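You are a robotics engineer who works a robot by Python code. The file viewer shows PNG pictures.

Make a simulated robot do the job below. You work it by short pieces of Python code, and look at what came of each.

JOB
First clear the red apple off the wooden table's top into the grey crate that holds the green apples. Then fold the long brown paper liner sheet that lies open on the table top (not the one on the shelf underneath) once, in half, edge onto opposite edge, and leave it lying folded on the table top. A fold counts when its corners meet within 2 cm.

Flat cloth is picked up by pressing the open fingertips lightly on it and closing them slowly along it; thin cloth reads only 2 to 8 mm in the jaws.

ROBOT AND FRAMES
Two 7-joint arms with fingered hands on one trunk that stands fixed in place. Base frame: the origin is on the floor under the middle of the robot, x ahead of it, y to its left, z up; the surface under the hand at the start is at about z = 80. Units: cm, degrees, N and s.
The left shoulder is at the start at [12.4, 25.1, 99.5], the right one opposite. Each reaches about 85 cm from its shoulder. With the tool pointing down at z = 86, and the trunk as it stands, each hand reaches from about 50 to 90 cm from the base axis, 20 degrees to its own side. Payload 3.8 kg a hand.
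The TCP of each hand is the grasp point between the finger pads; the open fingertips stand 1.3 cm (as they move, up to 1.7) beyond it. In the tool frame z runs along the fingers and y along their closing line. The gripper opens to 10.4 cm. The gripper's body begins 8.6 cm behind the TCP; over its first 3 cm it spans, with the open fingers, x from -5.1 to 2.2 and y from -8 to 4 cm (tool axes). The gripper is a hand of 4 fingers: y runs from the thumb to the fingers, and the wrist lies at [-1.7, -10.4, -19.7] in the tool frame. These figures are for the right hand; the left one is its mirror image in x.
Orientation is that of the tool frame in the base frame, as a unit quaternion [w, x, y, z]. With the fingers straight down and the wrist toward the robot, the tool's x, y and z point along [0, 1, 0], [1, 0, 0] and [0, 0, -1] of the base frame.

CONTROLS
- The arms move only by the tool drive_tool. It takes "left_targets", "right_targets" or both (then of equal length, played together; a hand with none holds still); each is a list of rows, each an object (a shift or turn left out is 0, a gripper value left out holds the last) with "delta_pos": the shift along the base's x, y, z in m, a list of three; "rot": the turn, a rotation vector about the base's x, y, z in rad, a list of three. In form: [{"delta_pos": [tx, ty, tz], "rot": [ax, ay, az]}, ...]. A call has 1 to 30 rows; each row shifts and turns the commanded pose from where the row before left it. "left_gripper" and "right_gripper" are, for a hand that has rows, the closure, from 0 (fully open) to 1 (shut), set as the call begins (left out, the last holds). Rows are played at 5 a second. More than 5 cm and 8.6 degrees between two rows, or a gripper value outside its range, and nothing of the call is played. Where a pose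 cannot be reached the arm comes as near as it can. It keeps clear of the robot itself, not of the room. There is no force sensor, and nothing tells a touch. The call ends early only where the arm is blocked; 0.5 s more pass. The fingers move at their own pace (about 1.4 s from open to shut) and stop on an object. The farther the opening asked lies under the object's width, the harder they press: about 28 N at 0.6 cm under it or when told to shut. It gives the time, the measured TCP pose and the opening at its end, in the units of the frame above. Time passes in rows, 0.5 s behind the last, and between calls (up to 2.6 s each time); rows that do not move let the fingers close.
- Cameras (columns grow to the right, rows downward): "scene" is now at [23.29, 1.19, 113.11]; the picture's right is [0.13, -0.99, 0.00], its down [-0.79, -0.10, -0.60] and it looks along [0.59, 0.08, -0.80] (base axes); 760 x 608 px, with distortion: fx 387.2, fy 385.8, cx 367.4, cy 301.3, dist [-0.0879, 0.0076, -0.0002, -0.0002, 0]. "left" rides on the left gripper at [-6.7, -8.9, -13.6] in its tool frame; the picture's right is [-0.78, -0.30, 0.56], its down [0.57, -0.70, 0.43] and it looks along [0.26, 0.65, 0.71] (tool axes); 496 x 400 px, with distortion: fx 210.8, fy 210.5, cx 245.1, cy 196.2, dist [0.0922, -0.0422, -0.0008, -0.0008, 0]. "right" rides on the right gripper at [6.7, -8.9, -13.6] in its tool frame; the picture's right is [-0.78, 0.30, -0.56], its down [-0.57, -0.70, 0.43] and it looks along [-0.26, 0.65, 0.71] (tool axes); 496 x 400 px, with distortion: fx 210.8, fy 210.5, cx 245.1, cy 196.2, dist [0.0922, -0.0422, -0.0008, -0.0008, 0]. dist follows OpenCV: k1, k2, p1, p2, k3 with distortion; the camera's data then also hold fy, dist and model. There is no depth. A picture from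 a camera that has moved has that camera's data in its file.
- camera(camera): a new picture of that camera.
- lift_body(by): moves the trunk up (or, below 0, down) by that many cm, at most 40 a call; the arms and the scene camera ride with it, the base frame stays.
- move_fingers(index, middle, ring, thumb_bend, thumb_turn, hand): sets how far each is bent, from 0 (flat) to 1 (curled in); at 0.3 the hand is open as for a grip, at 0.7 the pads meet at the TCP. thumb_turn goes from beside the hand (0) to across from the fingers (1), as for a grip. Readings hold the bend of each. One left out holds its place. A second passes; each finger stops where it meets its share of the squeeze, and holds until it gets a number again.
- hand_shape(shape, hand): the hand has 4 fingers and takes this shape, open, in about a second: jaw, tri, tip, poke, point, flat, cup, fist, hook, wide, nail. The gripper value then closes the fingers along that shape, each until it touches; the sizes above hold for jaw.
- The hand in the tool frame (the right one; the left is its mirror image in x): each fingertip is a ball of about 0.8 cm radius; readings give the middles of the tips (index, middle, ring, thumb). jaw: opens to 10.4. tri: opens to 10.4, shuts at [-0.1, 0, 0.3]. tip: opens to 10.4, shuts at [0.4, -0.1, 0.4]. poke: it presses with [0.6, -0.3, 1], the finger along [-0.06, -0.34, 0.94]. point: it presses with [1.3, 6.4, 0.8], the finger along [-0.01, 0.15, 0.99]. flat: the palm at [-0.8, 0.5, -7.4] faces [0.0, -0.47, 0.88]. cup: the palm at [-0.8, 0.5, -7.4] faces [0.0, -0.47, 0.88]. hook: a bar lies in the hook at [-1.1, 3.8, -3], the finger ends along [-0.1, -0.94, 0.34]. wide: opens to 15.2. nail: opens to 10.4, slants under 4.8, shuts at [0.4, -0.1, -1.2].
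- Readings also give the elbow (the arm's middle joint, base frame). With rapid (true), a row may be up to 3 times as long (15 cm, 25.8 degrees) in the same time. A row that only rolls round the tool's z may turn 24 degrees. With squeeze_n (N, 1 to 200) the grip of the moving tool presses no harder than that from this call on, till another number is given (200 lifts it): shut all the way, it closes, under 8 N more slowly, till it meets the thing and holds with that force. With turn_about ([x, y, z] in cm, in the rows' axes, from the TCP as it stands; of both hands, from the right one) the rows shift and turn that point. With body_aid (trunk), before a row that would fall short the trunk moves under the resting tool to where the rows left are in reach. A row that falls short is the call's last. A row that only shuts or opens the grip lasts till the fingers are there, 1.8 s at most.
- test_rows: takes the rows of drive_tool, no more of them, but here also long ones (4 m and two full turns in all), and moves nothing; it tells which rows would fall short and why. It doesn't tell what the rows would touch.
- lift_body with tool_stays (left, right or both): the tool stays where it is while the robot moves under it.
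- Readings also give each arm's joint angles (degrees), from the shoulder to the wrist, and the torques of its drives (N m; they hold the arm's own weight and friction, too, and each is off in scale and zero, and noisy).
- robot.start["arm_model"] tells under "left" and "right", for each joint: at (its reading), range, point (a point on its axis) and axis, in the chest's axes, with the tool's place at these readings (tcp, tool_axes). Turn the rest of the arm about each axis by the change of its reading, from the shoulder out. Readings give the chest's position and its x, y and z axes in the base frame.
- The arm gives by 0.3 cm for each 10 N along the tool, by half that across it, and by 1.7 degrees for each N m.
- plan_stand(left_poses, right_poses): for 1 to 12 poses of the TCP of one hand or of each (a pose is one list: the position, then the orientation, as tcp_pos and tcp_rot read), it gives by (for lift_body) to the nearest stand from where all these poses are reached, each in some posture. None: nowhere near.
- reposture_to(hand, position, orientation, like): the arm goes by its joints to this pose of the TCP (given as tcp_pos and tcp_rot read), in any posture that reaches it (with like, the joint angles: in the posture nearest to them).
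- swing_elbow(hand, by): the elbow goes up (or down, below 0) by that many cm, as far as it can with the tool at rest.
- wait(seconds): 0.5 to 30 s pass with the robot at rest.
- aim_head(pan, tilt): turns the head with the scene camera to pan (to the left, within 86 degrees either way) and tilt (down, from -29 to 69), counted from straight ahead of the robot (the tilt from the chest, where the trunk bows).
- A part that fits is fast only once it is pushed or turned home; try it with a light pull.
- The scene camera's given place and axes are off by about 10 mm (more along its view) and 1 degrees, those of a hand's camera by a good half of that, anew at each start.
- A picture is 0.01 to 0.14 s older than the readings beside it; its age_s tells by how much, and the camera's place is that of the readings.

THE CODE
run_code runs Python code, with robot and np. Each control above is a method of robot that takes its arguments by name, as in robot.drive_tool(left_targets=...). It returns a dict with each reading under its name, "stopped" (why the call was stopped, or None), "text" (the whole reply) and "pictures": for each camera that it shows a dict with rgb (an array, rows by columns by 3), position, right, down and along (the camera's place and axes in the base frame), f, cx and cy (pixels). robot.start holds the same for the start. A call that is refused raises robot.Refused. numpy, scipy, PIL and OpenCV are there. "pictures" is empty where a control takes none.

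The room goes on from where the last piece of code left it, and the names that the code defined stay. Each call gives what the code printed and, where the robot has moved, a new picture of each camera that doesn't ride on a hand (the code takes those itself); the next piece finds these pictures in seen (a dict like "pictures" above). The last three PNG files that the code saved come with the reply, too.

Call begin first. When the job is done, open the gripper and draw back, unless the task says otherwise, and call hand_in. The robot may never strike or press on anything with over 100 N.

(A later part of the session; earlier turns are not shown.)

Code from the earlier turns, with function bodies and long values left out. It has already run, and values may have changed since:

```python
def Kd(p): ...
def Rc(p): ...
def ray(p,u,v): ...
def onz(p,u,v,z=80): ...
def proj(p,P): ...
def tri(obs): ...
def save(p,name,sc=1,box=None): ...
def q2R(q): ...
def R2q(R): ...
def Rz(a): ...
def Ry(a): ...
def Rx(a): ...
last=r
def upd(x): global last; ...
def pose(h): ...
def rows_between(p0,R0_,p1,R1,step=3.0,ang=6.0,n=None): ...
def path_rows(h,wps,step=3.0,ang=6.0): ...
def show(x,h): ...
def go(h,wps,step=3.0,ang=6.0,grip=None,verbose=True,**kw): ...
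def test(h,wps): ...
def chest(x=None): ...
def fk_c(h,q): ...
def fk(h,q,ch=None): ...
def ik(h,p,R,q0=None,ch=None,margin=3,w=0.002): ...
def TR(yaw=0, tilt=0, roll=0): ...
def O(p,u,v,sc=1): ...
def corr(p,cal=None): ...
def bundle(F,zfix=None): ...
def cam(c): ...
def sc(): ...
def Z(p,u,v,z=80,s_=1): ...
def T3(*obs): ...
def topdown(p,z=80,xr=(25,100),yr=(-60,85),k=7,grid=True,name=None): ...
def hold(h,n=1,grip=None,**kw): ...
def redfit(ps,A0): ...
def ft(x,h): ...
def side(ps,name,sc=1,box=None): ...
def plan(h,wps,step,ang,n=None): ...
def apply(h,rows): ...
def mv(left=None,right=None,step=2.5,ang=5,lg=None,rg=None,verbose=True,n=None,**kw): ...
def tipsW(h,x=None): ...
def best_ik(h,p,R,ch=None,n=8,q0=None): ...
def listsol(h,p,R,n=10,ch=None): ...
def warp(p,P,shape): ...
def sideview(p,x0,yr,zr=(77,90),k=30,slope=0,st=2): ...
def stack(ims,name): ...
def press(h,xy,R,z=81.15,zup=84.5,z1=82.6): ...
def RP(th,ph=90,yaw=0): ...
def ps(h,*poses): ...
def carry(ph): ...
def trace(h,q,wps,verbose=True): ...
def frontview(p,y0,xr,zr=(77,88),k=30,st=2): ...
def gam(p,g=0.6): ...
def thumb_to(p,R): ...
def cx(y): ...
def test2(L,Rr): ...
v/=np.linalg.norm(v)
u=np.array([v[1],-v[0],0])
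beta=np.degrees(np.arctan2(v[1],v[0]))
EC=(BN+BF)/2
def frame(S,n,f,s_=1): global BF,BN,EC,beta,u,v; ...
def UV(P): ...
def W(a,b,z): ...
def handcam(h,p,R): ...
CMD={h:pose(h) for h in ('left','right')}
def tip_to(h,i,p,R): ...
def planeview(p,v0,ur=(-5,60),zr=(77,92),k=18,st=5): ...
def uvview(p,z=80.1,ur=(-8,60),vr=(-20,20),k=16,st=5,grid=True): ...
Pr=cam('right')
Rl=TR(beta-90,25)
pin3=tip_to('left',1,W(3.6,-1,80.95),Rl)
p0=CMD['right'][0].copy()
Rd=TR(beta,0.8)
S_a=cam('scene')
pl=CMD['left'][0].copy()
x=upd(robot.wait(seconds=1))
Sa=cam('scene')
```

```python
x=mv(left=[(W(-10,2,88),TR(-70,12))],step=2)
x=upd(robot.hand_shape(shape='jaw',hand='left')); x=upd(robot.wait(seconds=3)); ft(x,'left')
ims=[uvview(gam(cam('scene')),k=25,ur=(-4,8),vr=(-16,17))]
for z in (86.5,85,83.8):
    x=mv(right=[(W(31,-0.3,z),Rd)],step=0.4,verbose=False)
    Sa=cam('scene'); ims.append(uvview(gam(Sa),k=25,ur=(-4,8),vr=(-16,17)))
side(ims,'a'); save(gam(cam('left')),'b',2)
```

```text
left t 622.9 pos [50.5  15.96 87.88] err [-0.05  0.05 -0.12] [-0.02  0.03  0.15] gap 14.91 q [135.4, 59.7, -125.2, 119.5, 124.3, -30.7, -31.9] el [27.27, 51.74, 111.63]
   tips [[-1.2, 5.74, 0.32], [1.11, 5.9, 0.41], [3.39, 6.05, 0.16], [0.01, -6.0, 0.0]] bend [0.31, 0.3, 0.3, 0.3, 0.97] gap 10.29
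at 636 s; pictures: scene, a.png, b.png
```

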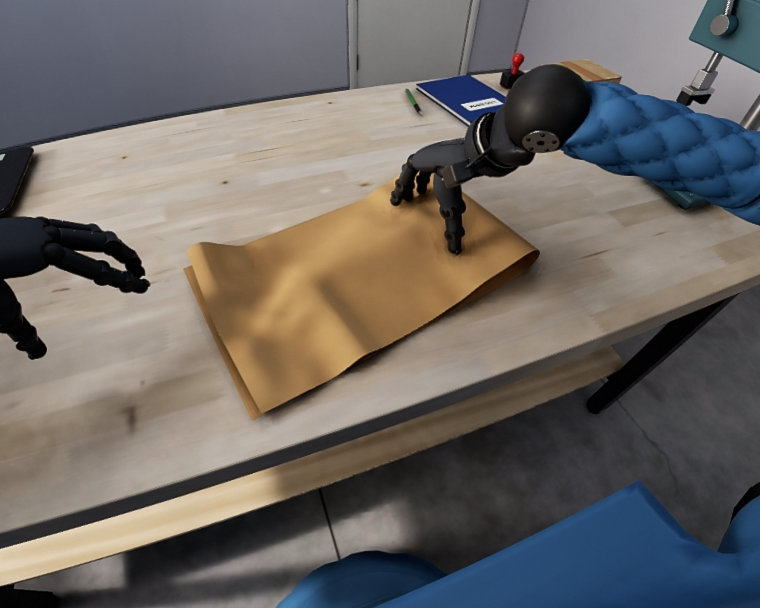

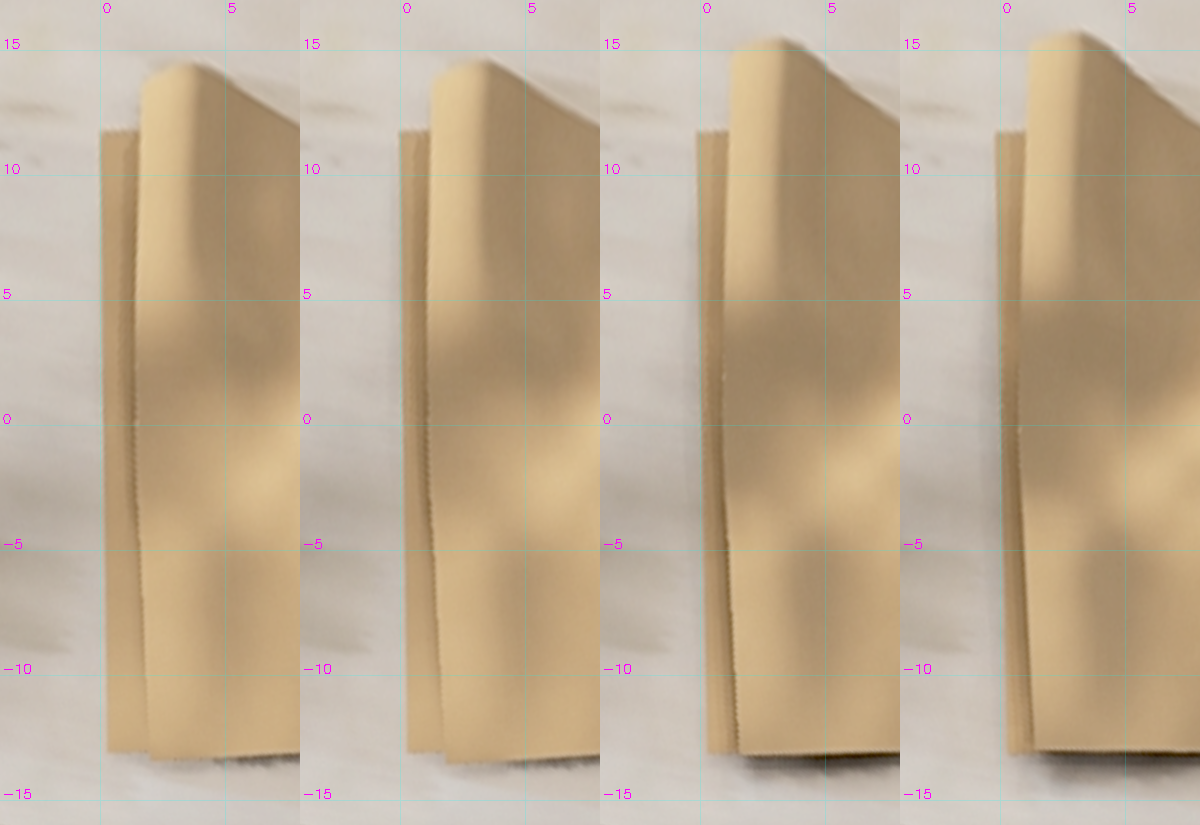

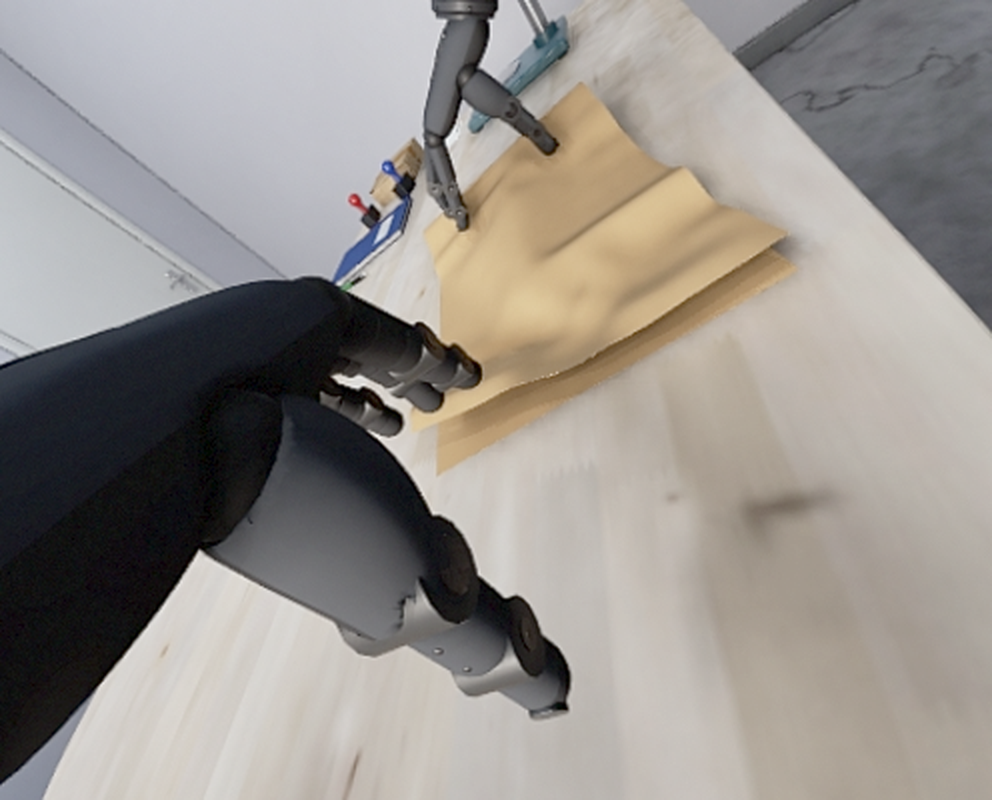

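```python
ims=[uvview(gam(Sa),k=25,ur=(-4,8),vr=(-16,17))]
x=mv(left=[(W(-7,8,86),TR(-62,22))],step=2)
x=mv(right=[(W(30.2,-0.3,83.8),Rd)],step=0.15,verbose=False)
Sa=cam('scene'); ims.append(uvview(gam(Sa),k=25,ur=(-4,8),vr=(-16,17)))
side(ims,'a'); Pl=cam('left'); save(gam(Pl),'b',2.5); save(gam(Sa),'c',4,(160,220,360,440))
```

```text
left t 639.6 pos [57.02 14.04 86.05] err [-0.01 -0.12  0.05] [ 0.08 -0.3   0.13] gap 10.29 q [122.8, 56.7, -119.7, 111.9, 125.4, -17.2, -35.0] el [30.25, 50.47, 108.78]
at 643 s; pictures: scene, a.png, b.png, c.png
```

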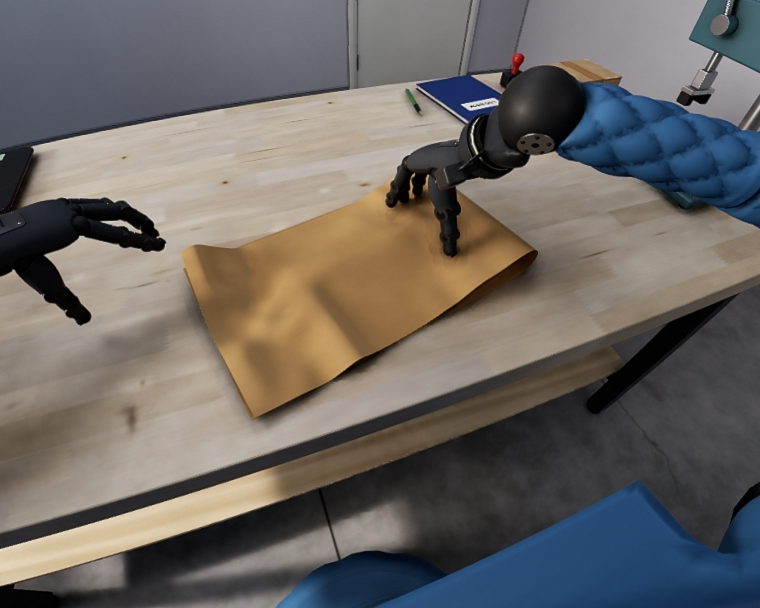

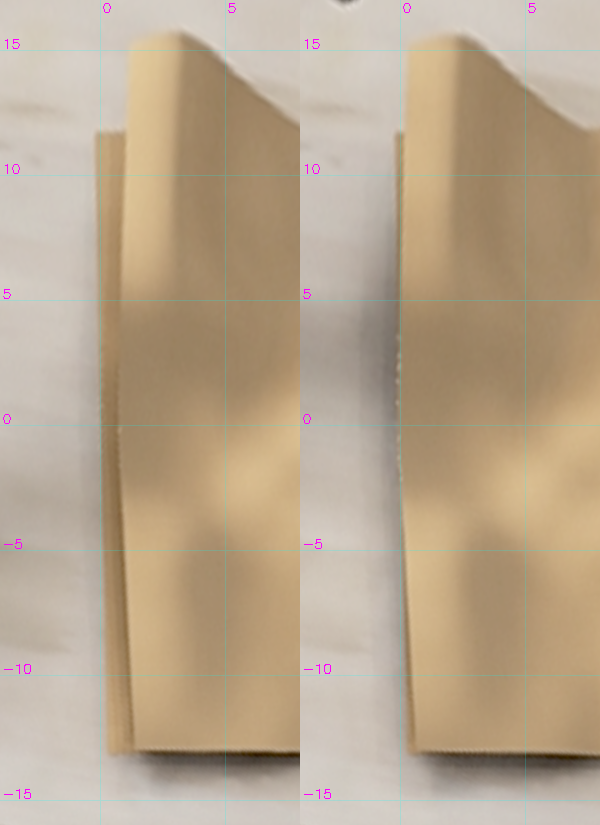

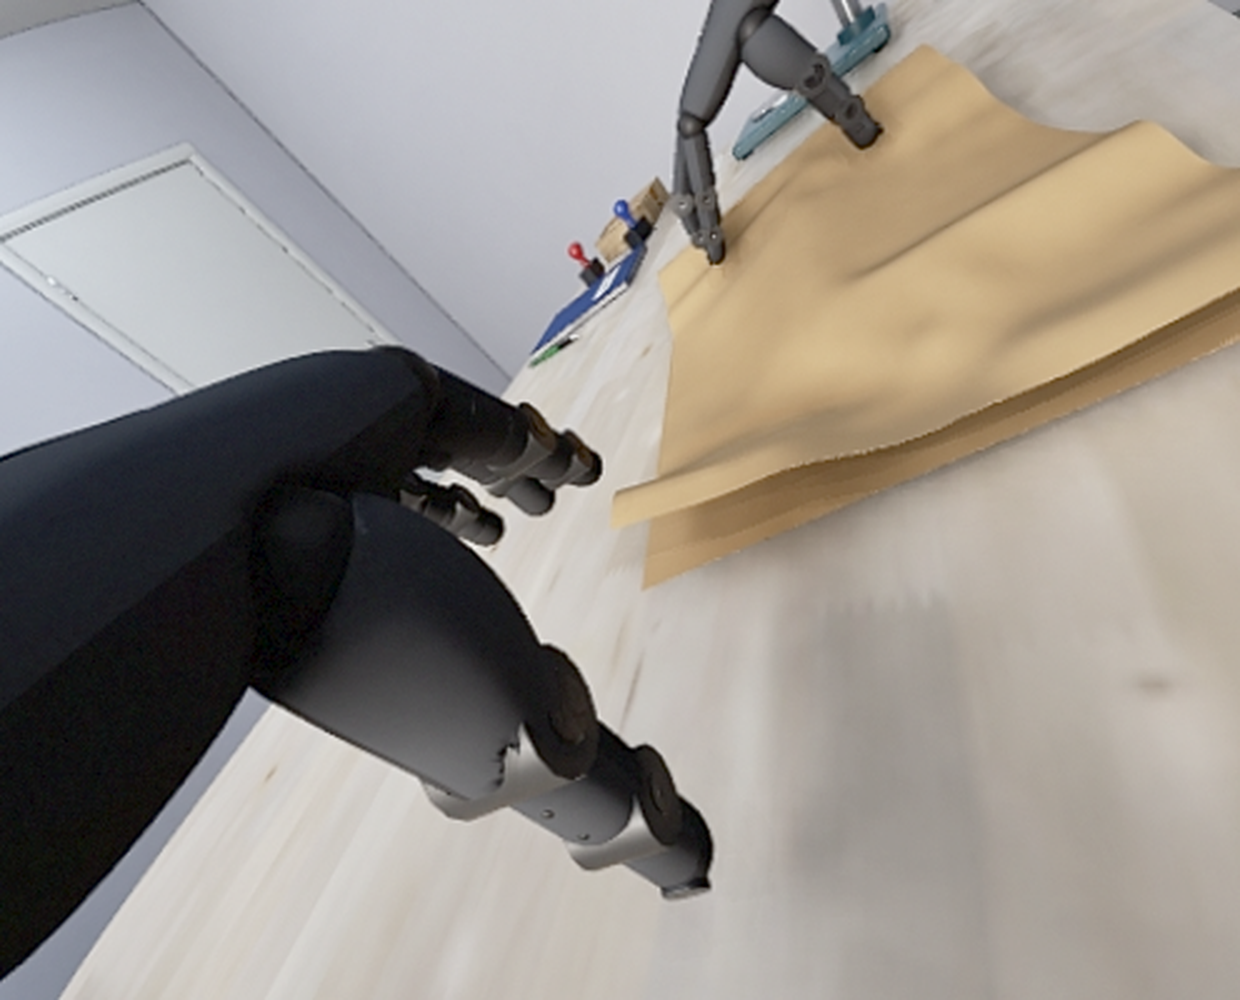

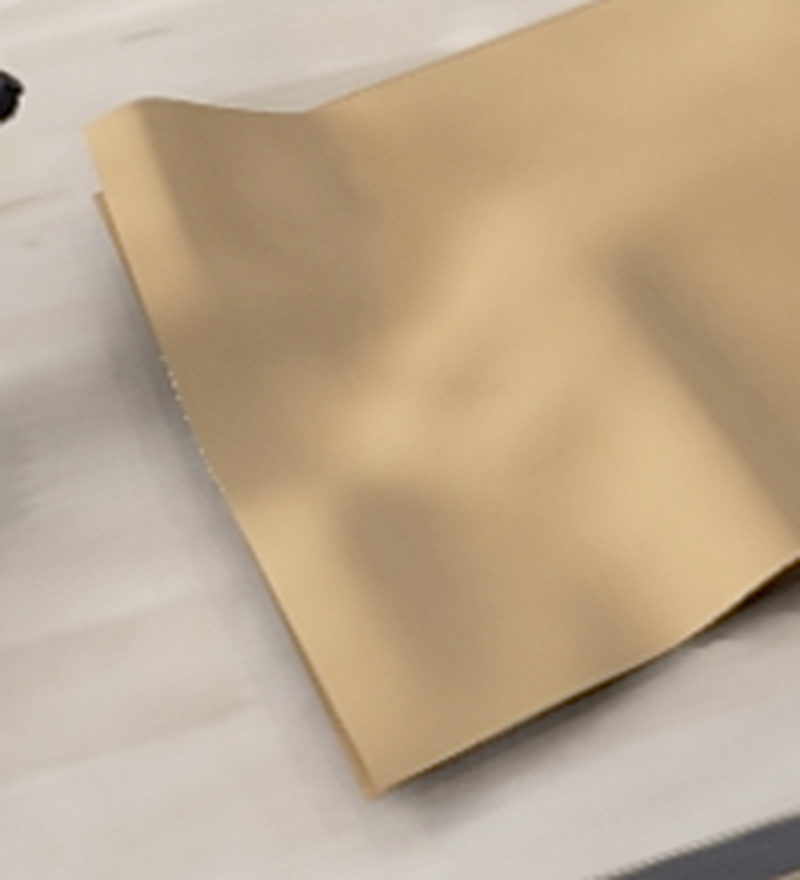

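```python
upd()
print(pose('right')[0], UV(pose('right')[0]), pose('left')[0])
S=sc()
save(S,'s0.png',2)
Pr=cam('right'); Pl=cam('left')
save(Pr,'r0.png',2); save(Pl,'l0.png',2)
import inspect
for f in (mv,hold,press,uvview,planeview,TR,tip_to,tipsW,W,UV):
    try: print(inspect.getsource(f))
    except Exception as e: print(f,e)
```

```text
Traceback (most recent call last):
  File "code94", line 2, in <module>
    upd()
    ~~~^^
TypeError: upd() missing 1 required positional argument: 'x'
at 643 s; pictures: none, as the robot has not moved
```

```python
print(pose('right')[0], UV(pose('right')[0]), pose('left')[0])
S=sc()
print(type(S))
save(S,'s0.png',2)
Pr=cam('right'); Pl=cam('left')
save(Pr,'r0.png',2); save(Pl,'l0.png',2)
import inspect
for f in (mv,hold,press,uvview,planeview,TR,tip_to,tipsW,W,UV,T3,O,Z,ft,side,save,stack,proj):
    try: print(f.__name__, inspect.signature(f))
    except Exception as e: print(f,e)
```

```text
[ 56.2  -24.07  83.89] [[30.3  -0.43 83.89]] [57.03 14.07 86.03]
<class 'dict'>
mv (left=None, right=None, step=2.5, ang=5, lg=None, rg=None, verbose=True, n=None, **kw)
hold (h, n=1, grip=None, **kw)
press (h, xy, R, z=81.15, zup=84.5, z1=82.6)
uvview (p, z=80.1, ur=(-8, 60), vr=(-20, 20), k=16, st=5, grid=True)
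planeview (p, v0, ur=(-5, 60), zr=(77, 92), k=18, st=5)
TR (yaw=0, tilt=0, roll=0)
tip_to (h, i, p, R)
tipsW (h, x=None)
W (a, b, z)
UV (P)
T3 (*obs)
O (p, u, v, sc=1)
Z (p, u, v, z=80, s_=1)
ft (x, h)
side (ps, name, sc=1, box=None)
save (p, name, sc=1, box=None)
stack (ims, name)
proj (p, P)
at 646 s; pictures: s0.png.png, r0.png.png, l0.png.png
```

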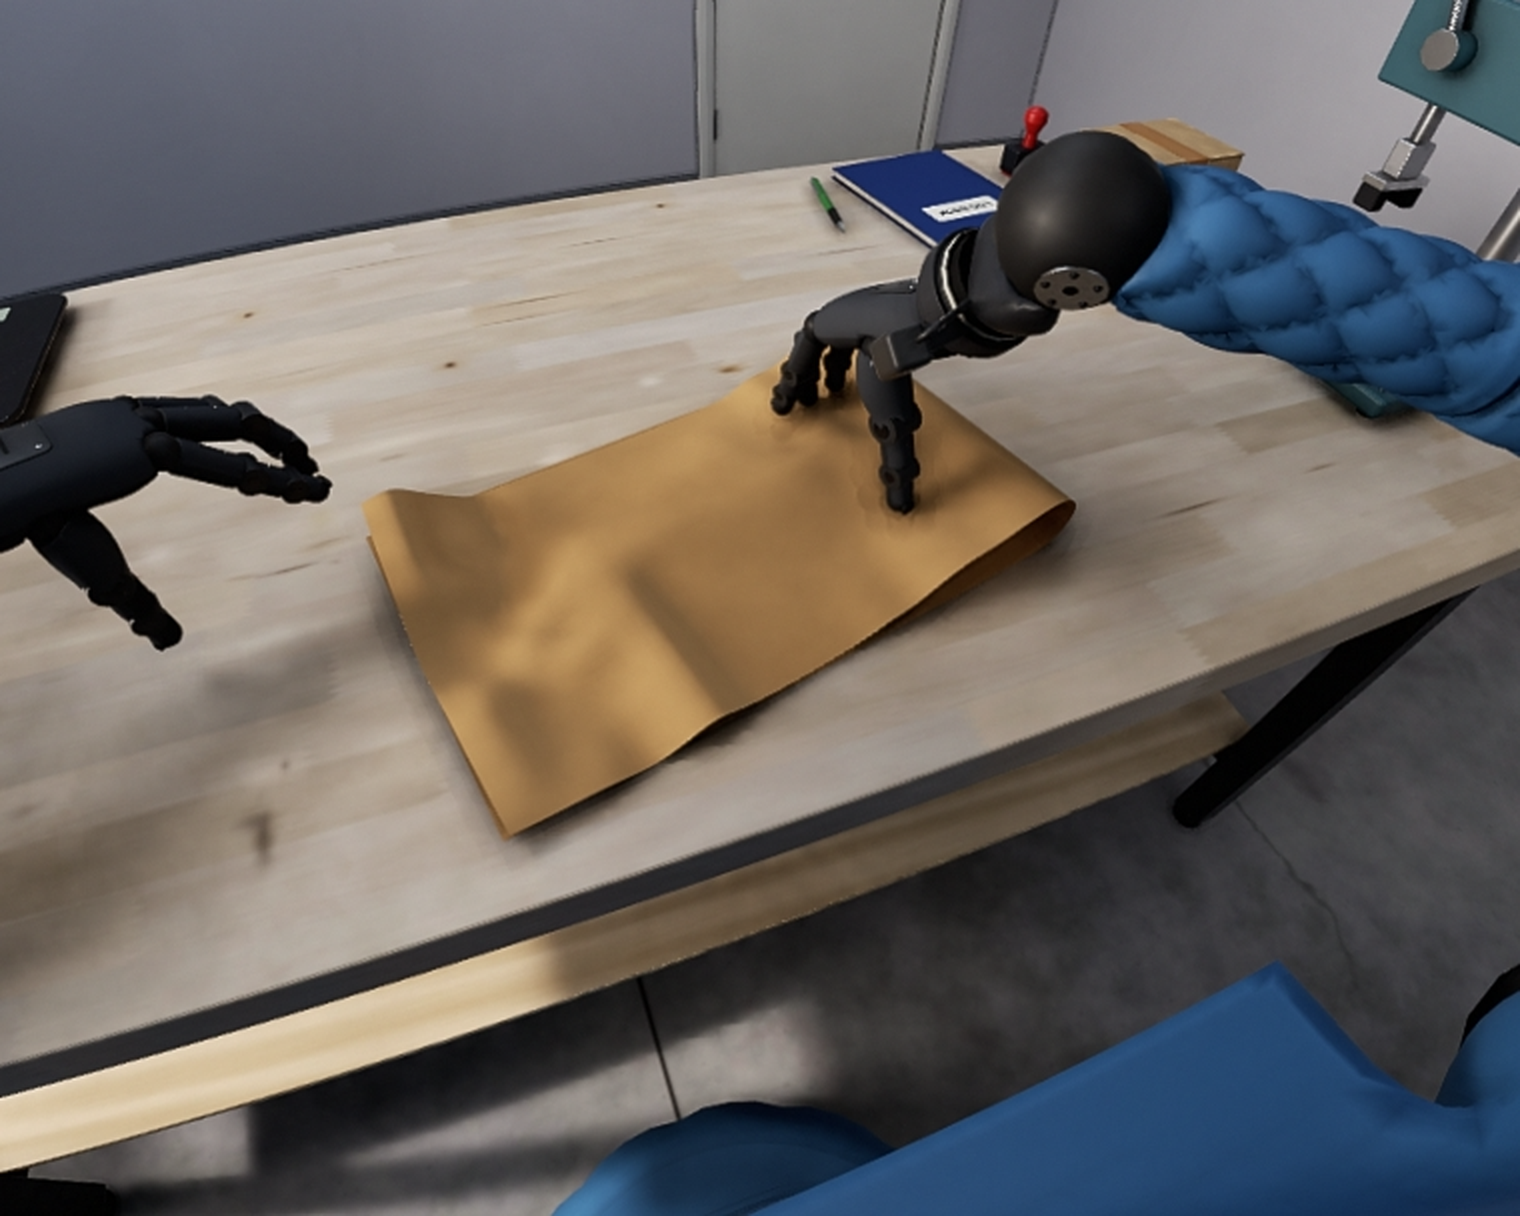

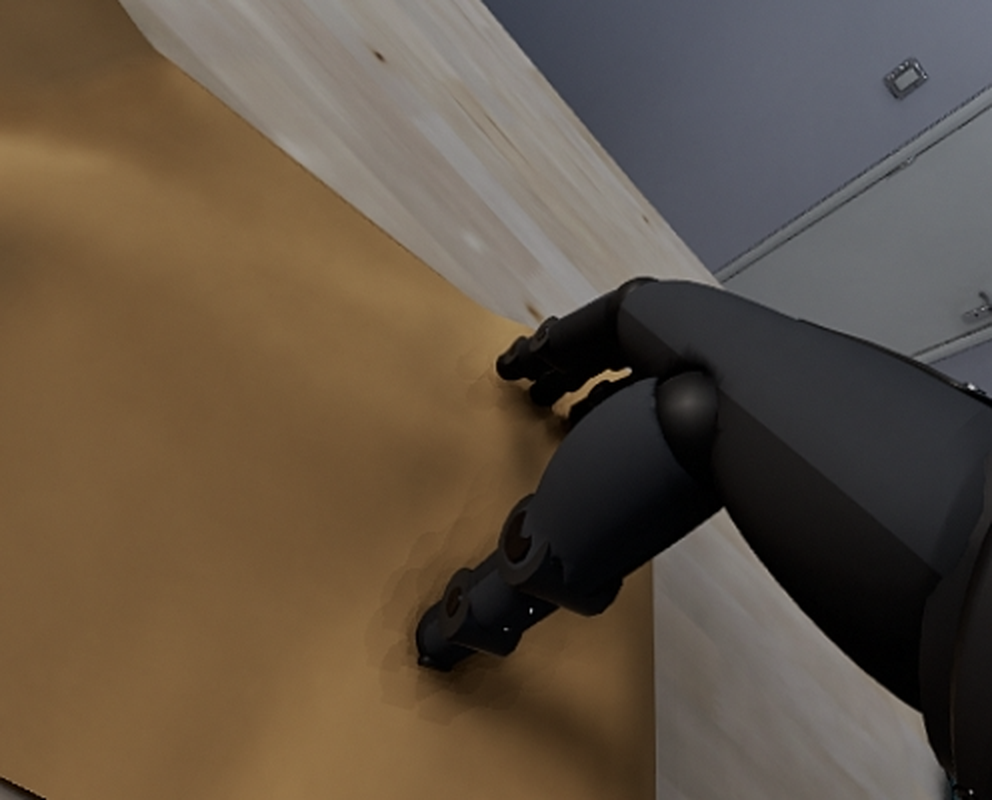

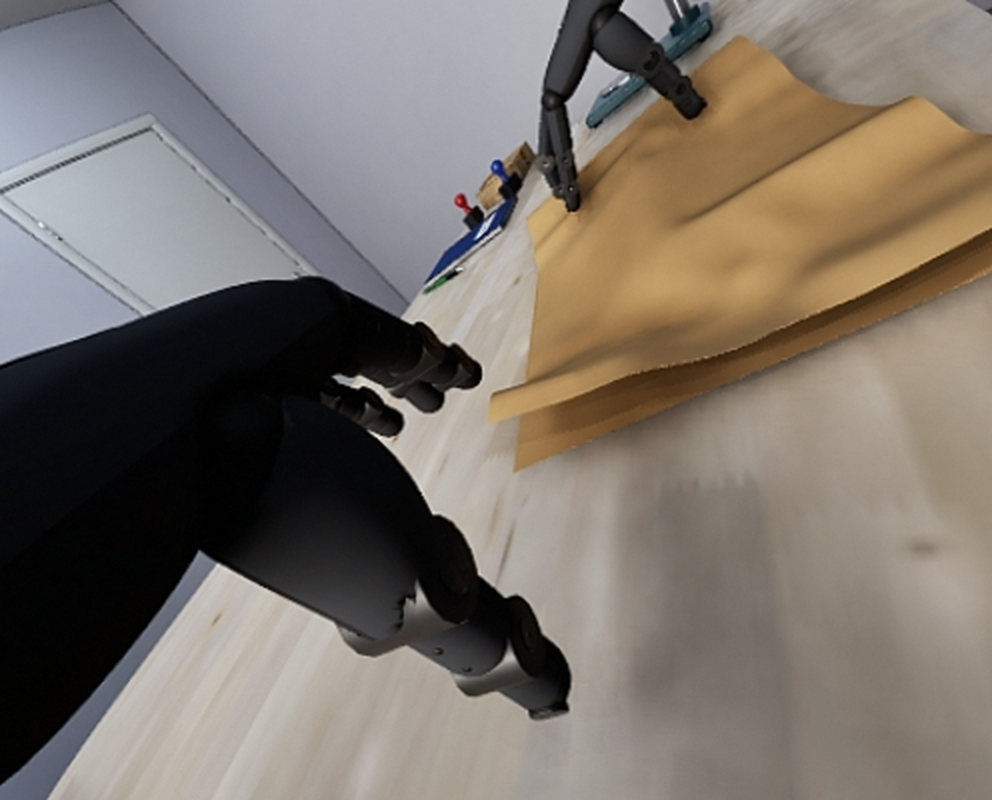

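```python
mv(right=[(W(30.2,-0.3,82.2),None)],step=0.5)
mv(right=[(W(30.2,-0.3,81.15),None)],step=0.3)
print(tipsW('right'))
S=sc(); Pl=cam('left')
save(S,'s0',3,(150,150,580,440)); save(Pl,'l0',2.5)
```

```text
right t 649.3 pos [ 56.25 -24.08  82.25] err [-0.06 -0.14  0.05] [ 0.19 -0.24 -0.14] gap 9.64 q [87.6, 61.5, -74.1, 122.7, 55.2, -70.5, 52.2] el [28.12, -52.01, 99.32]
right t 650.7 pos [ 56.38 -24.18  81.25] err [ 0.07 -0.24  0.1 ] [ 0.19 -0.24 -0.14] gap 9.64 q [86.4, 61.5, -74.5, 122.6, 53.7, -69.5, 52.6] el [28.29, -51.99, 99.01]
[[ 61.89 -21.94  81.06]
 [ 62.52 -24.15  80.95]
 [ 62.96 -26.42  81.43]
 [ 50.45 -25.33  81.05]]
at 652 s; pictures: scene, s0.png, l0.png
```

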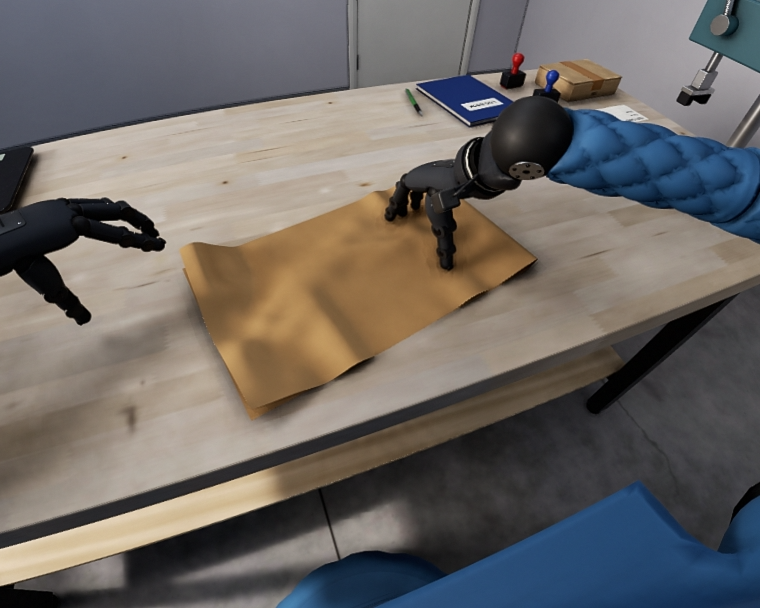

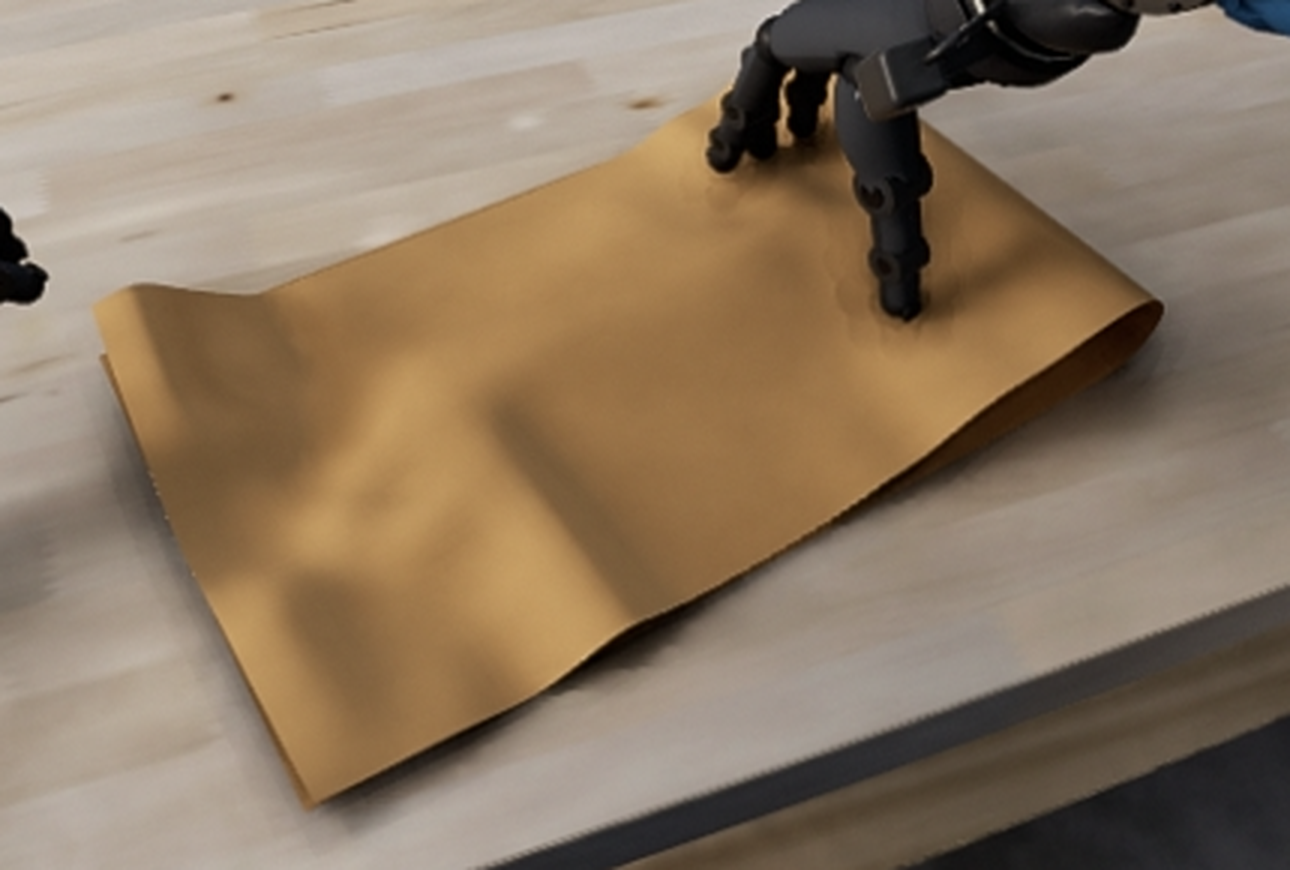

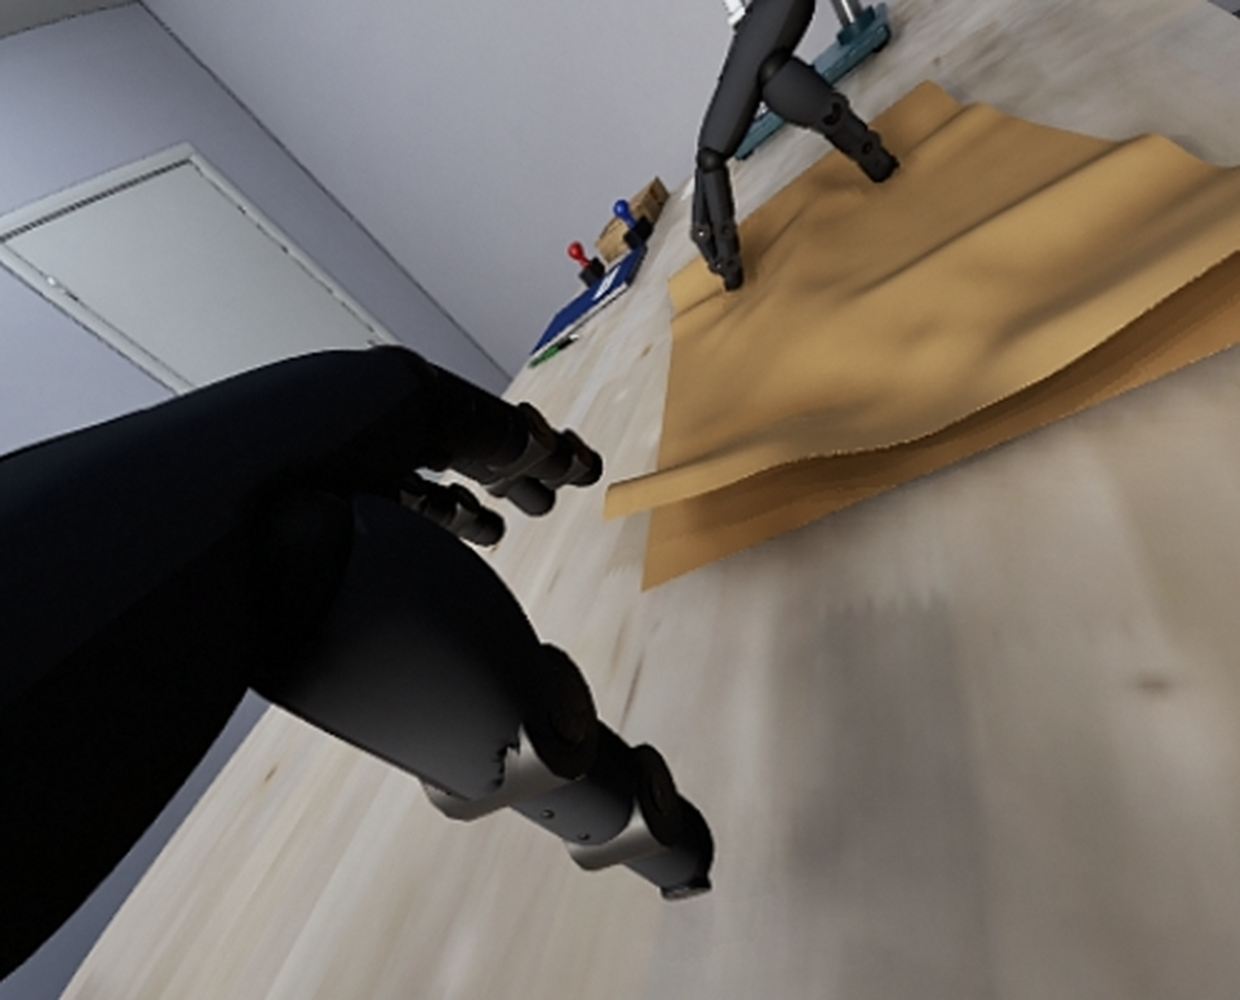

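```python
S=cam('scene')
save(S,'s0',3.3,(150,150,580,440))
Pr=cam('right'); save(Pr,'r0',2.5)
```

```text
at 655 s; pictures: s0.png, r0.png
```

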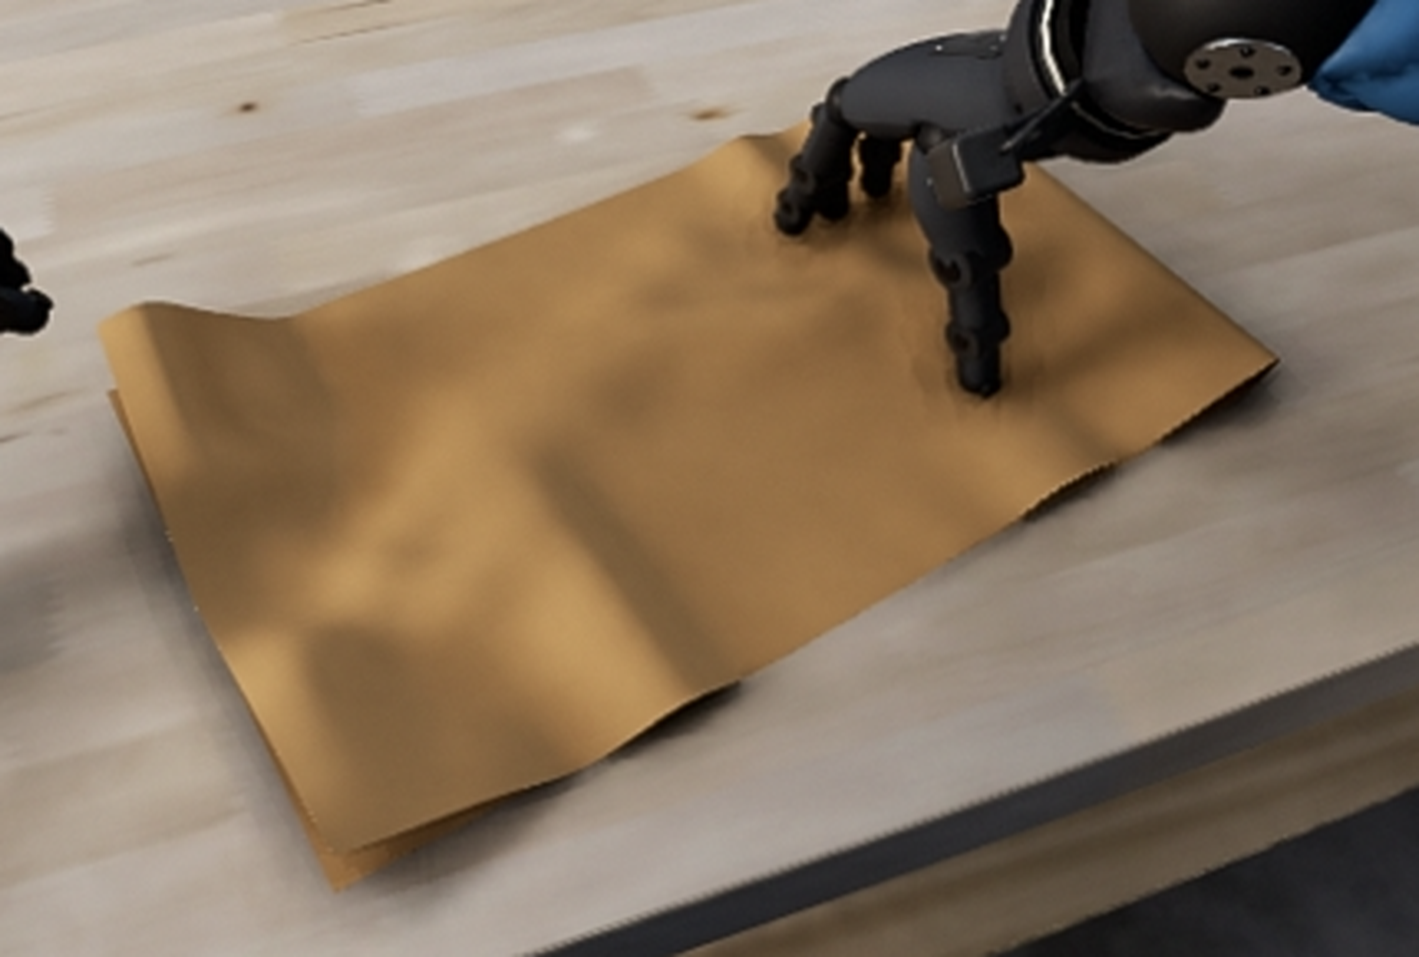

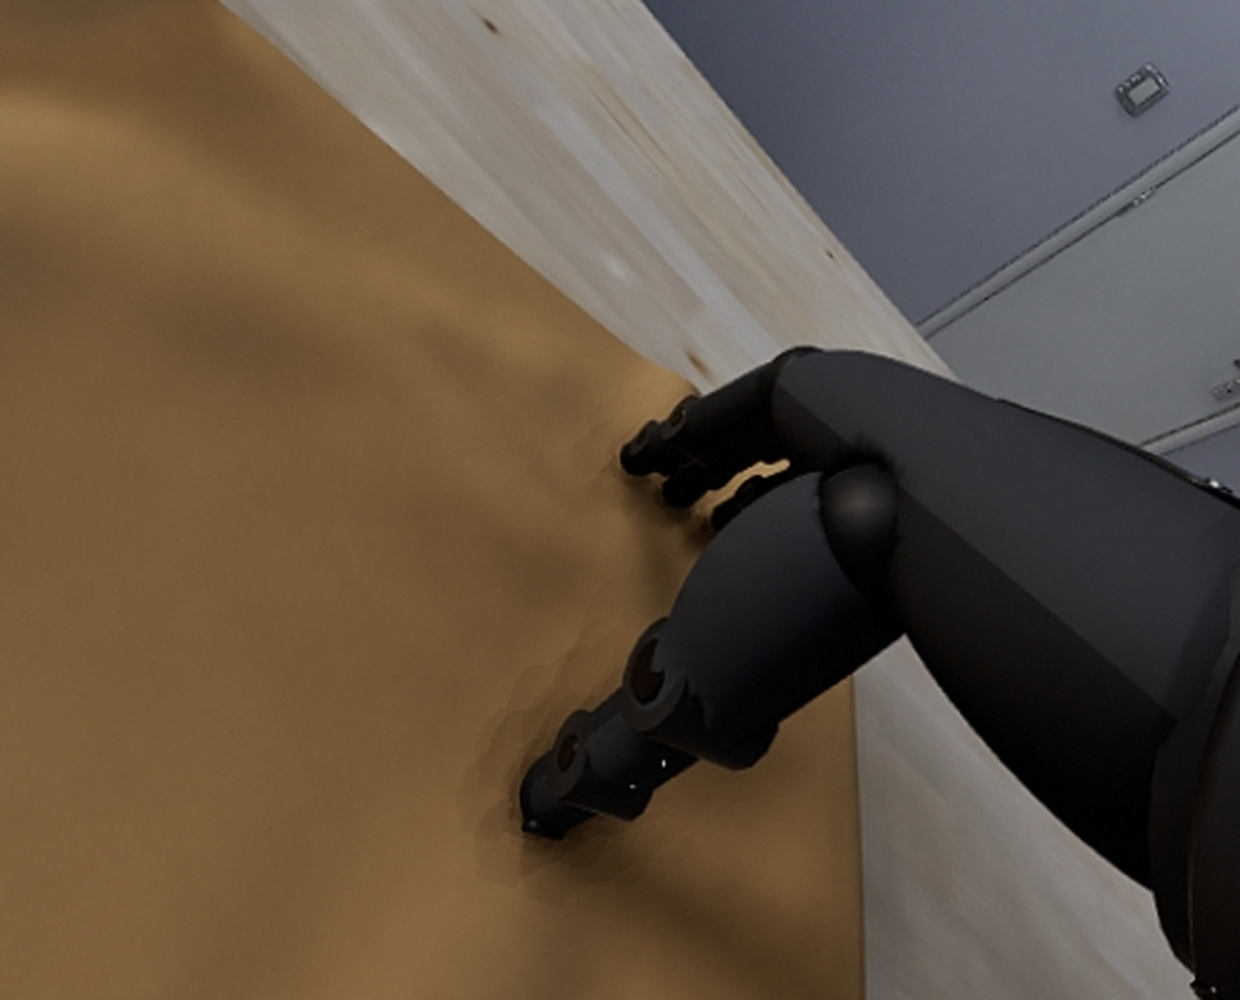

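```python
print(last['text'][:1500])
print(tipsW('left'))
for yaw in (-62,-40,-20,0,11.5):
    print(yaw)
    try: print(test('left',[(W(2,0,87),TR(yaw,0.5)),(W(3,0,81.2),None)]))
    except Exception as e: print('err',e)
```

```text
t: 650.7
left_tcp_pos: [57.03, 14.06, 86.03]
left_tcp_rot: [0.185, 0.952, 0.238, 0.049]
left_finger_gap: 10.29
left_shape: jaw
left_bend: [0.31, 0.3, 0.3, 0.3, 0.97]
left_fingertips: [[-1.2, 5.74, 0.32], [1.11, 5.9, 0.41], [3.39, 6.05, 0.16], [0.01, -6.0, 0.0]]
left_joint angles: [122.8, 56.7, -119.7, 111.9, 125.3, -17.2, -35.0]
left_joint torques: [11.8, -1.97, 7.66, -0.87, 0.35, 0.89, 0.08]
left_elbow: [30.25, 50.47, 108.78]
right_tcp_pos: [56.38, -24.18, 81.25]
right_tcp_rot: [0.005, 0.634, 0.774, 0.008]
right_finger_gap: 9.64
right_shape: jaw
right_bend: [0.3, 0.3, 0.3, 0.36, 0.98]
right_fingertips: [[1.11, 5.84, 0.3], [-1.18, 6.02, 0.41], [-3.49, 6.01, -0.08], [0.04, -6.04, 0.09]]
right_joint angles: [86.4, 61.5, -74.5, 122.6, 53.7, -69.5, 52.6]
right_joint torques: [10.83, 1.21, 5.05, 0.25, -0.75, 0.66, 0.18]
right_elbow: [28.29, -51.99, 99.01]
right joints allow a turn about the tool's z of: [120.0, -210.0]
trunk travel left (down, up): [-19.0, 56.6]
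chest position: [9.3, 0.01, 103.8]
chest axes: [[0.971, 0.0, -0.2389], [0.0, 1.0, 0.0001], [0.2389, -0.0001, 0.971]]
head pan, tilt: [-19.9, 50.0]
[[58.53  8.69 87.88]
 [60.65  9.62 87.87]
 [62.68 10.66 88.17]
 [54.43 18.97 83.78]]
-62
every row is in reach
left fingertips at the last pose, as now bent (base frame): [[52.8, -2.7, 80.8], [54.9, -1.9, 80.7], [57.1, -0.7, 81.0], [48.3, 8.3, 80.9]]
{'stopped': None, 'text': 'every row is in reach\nleft fingertips at the last pose, as now bent (base frame): [[52.8, -2.7, 80.8], [54.9, -1.9, 80.7], [57.1, -0.7, 81.0], [48.3, 8.3, 80.9]]', 'every row is in reach': '', 'left fingertips at the last pose, as now bent (base frame)': [[52.8, -2.7, 80.8], [54.9, -1.9, 80.7], [57.1, -0.7, 81.0], [48.3, 8.3, 80.9]], 'pictures': {}}
-40
every row is in reach
left fingertips at the last pose, as now bent (base frame): [[54.7, -1.7, 80.8], [56.5, -0.1, 80.7], [58.0, 1.7, 81.0], [46.5, 6.9, 80.9]]
{'stopped': None, 'text': 'every row is in reach\nleft fingertips at the last pose, as now bent (base frame): [[54.7, -1.7, 80.8], [56.5, -0.1, 80.7], [58.0, 1.7, 81.0], [46.5, 6.9, 80.9]]', 'every row is in reach': '', 'left fingertips at the last pose, as now bent (base frame)': [[54.7, -1.7, 80.8], [56.5, -0.1, 80.7], [58.0, 1.7, 81.0], [46.5, 6.9, 80.9]], 'pictures': {}}
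-20
every row is in reach
left fingertips at the last pose, as now bent (base frame): [[56.1, -0.2, 80.8], [57.2, 1.9, 80.7], [58.0, 4.2, 81.0], [45.4, 5.0, 80.9]]
{'stopped': None, 'text': 'every row is in reach\nleft fingertips at the last pose, as now bent (base frame): [[56.1, -0.2, 80.8], [57.2, 1.9, 80.7], [58.0, 4.2, 81.0], [45.4, 5.0, 80.9]]', 'every row is in reach': '', 'left fingertips at the last pose, as now bent (base frame)': [[56.1, -0.2, 80.8], [57.2, 1.9, 80.7], [58.0, 4.2, 81.0], [45.4, 5.0, 80.9]], 'pictures': {}}
0
every row is in reach
left fingertips at the last pose, as now bent (base frame): [[56.9, 1.7, 80.8], [57.2, 4.0, 80.7], [57.2, 6.4, 81.0], [45.1, 2.9, 80.9]]
{'stopped': None, 'text': 'every row is in reach\nleft fingertips at the last pose, as now bent (base frame): [[56.9, 1.7, 80.8], [57.2, 4.0, 80.7], [57.2, 6.4, 81.0], [45.1, 2.9, 80.9]]', 'every row is in reach': '', 'left fingertips at the last pose, as now bent (base frame)': [[56.9, 1.7, 80.8], [57.2, 4.0, 80.7], [57.2, 6.4, 81.0], [45.1, 2.9, 80.9]], 'pictures': {}}
11.5
every row is in reach
left fingertips at the last pose, as now bent (base frame): [[57.0, 2.9, 80.8], [56.8, 5.2, 80.7], [56.4, 7.5, 81.0], [45.2, 1.7, 80.9]]
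{'stopped': None, 'text': 'every row is in reach\nleft fingertips at the last pose, as now bent (base frame): [[57.0, 2.9, 80.8], [56.8, 5.2, 80.7], [56.4, 7.5, 81.0], [45.2, 1.7, 80.9]]', 'every row is in reach': '', 'left fingertips at the last pose, as now bent (base frame)': [[57.0, 2.9, 80.8], [56.8, 5.2, 80.7], [56.4, 7.5, 81.0], [45.2, 1.7, 80.9]], 'pictures': {}}
at 659 s; pictures: scene
```

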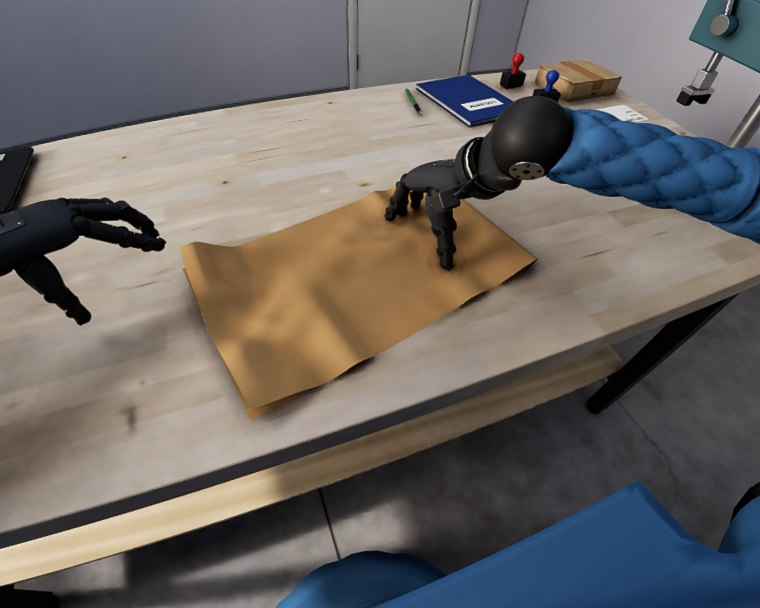

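```python
CMD['left']=pose('left')
mv(left=[(W(-5,7,89),TR(-62,15))])
mv(left=[(W(0,4,88),TR(-40,5))])
mv(left=[(W(3.5,1.5,87),TR(-10,0.5))])
print(UV(tipsW('left')))
Pl=cam('left'); save(Pl,'l0',2.5)
```

```text
left t 661.8 pos [56.39 12.14 88.92] err [-0.06  0.14 -0.08] [ 0.33  0.39 -0.01] gap 10.29 q [134.6, 48.8, -126.2, 111.8, 121.7, -21.6, -20.7] el [31.3, 47.88, 113.95]
left t 664.2 pos [54.48  6.69 87.94] err [-0.02  0.18 -0.06] [-0.16  0.22 -0.27] gap 10.29 q [144.7, 29.8, -133.0, 119.3, 70.8, -27.2, 63.0] el [33.7, 39.25, 121.05]
left t 666.5 pos [52.76  2.82 86.91] err [ 0.01  0.24 -0.09] [-0.35  0.12  0.02] gap 10.29 q [141.0, 16.8, -122.7, 119.1, 70.8, -55.8, 100.0] el [37.07, 32.08, 121.39]
[[ 6.49  6.46 86.64]
 [ 4.4   7.46 86.54]
 [ 2.33  8.43 86.77]
 [ 1.06 -4.02 86.86]]
at 667 s; pictures: scene, l0.png
```

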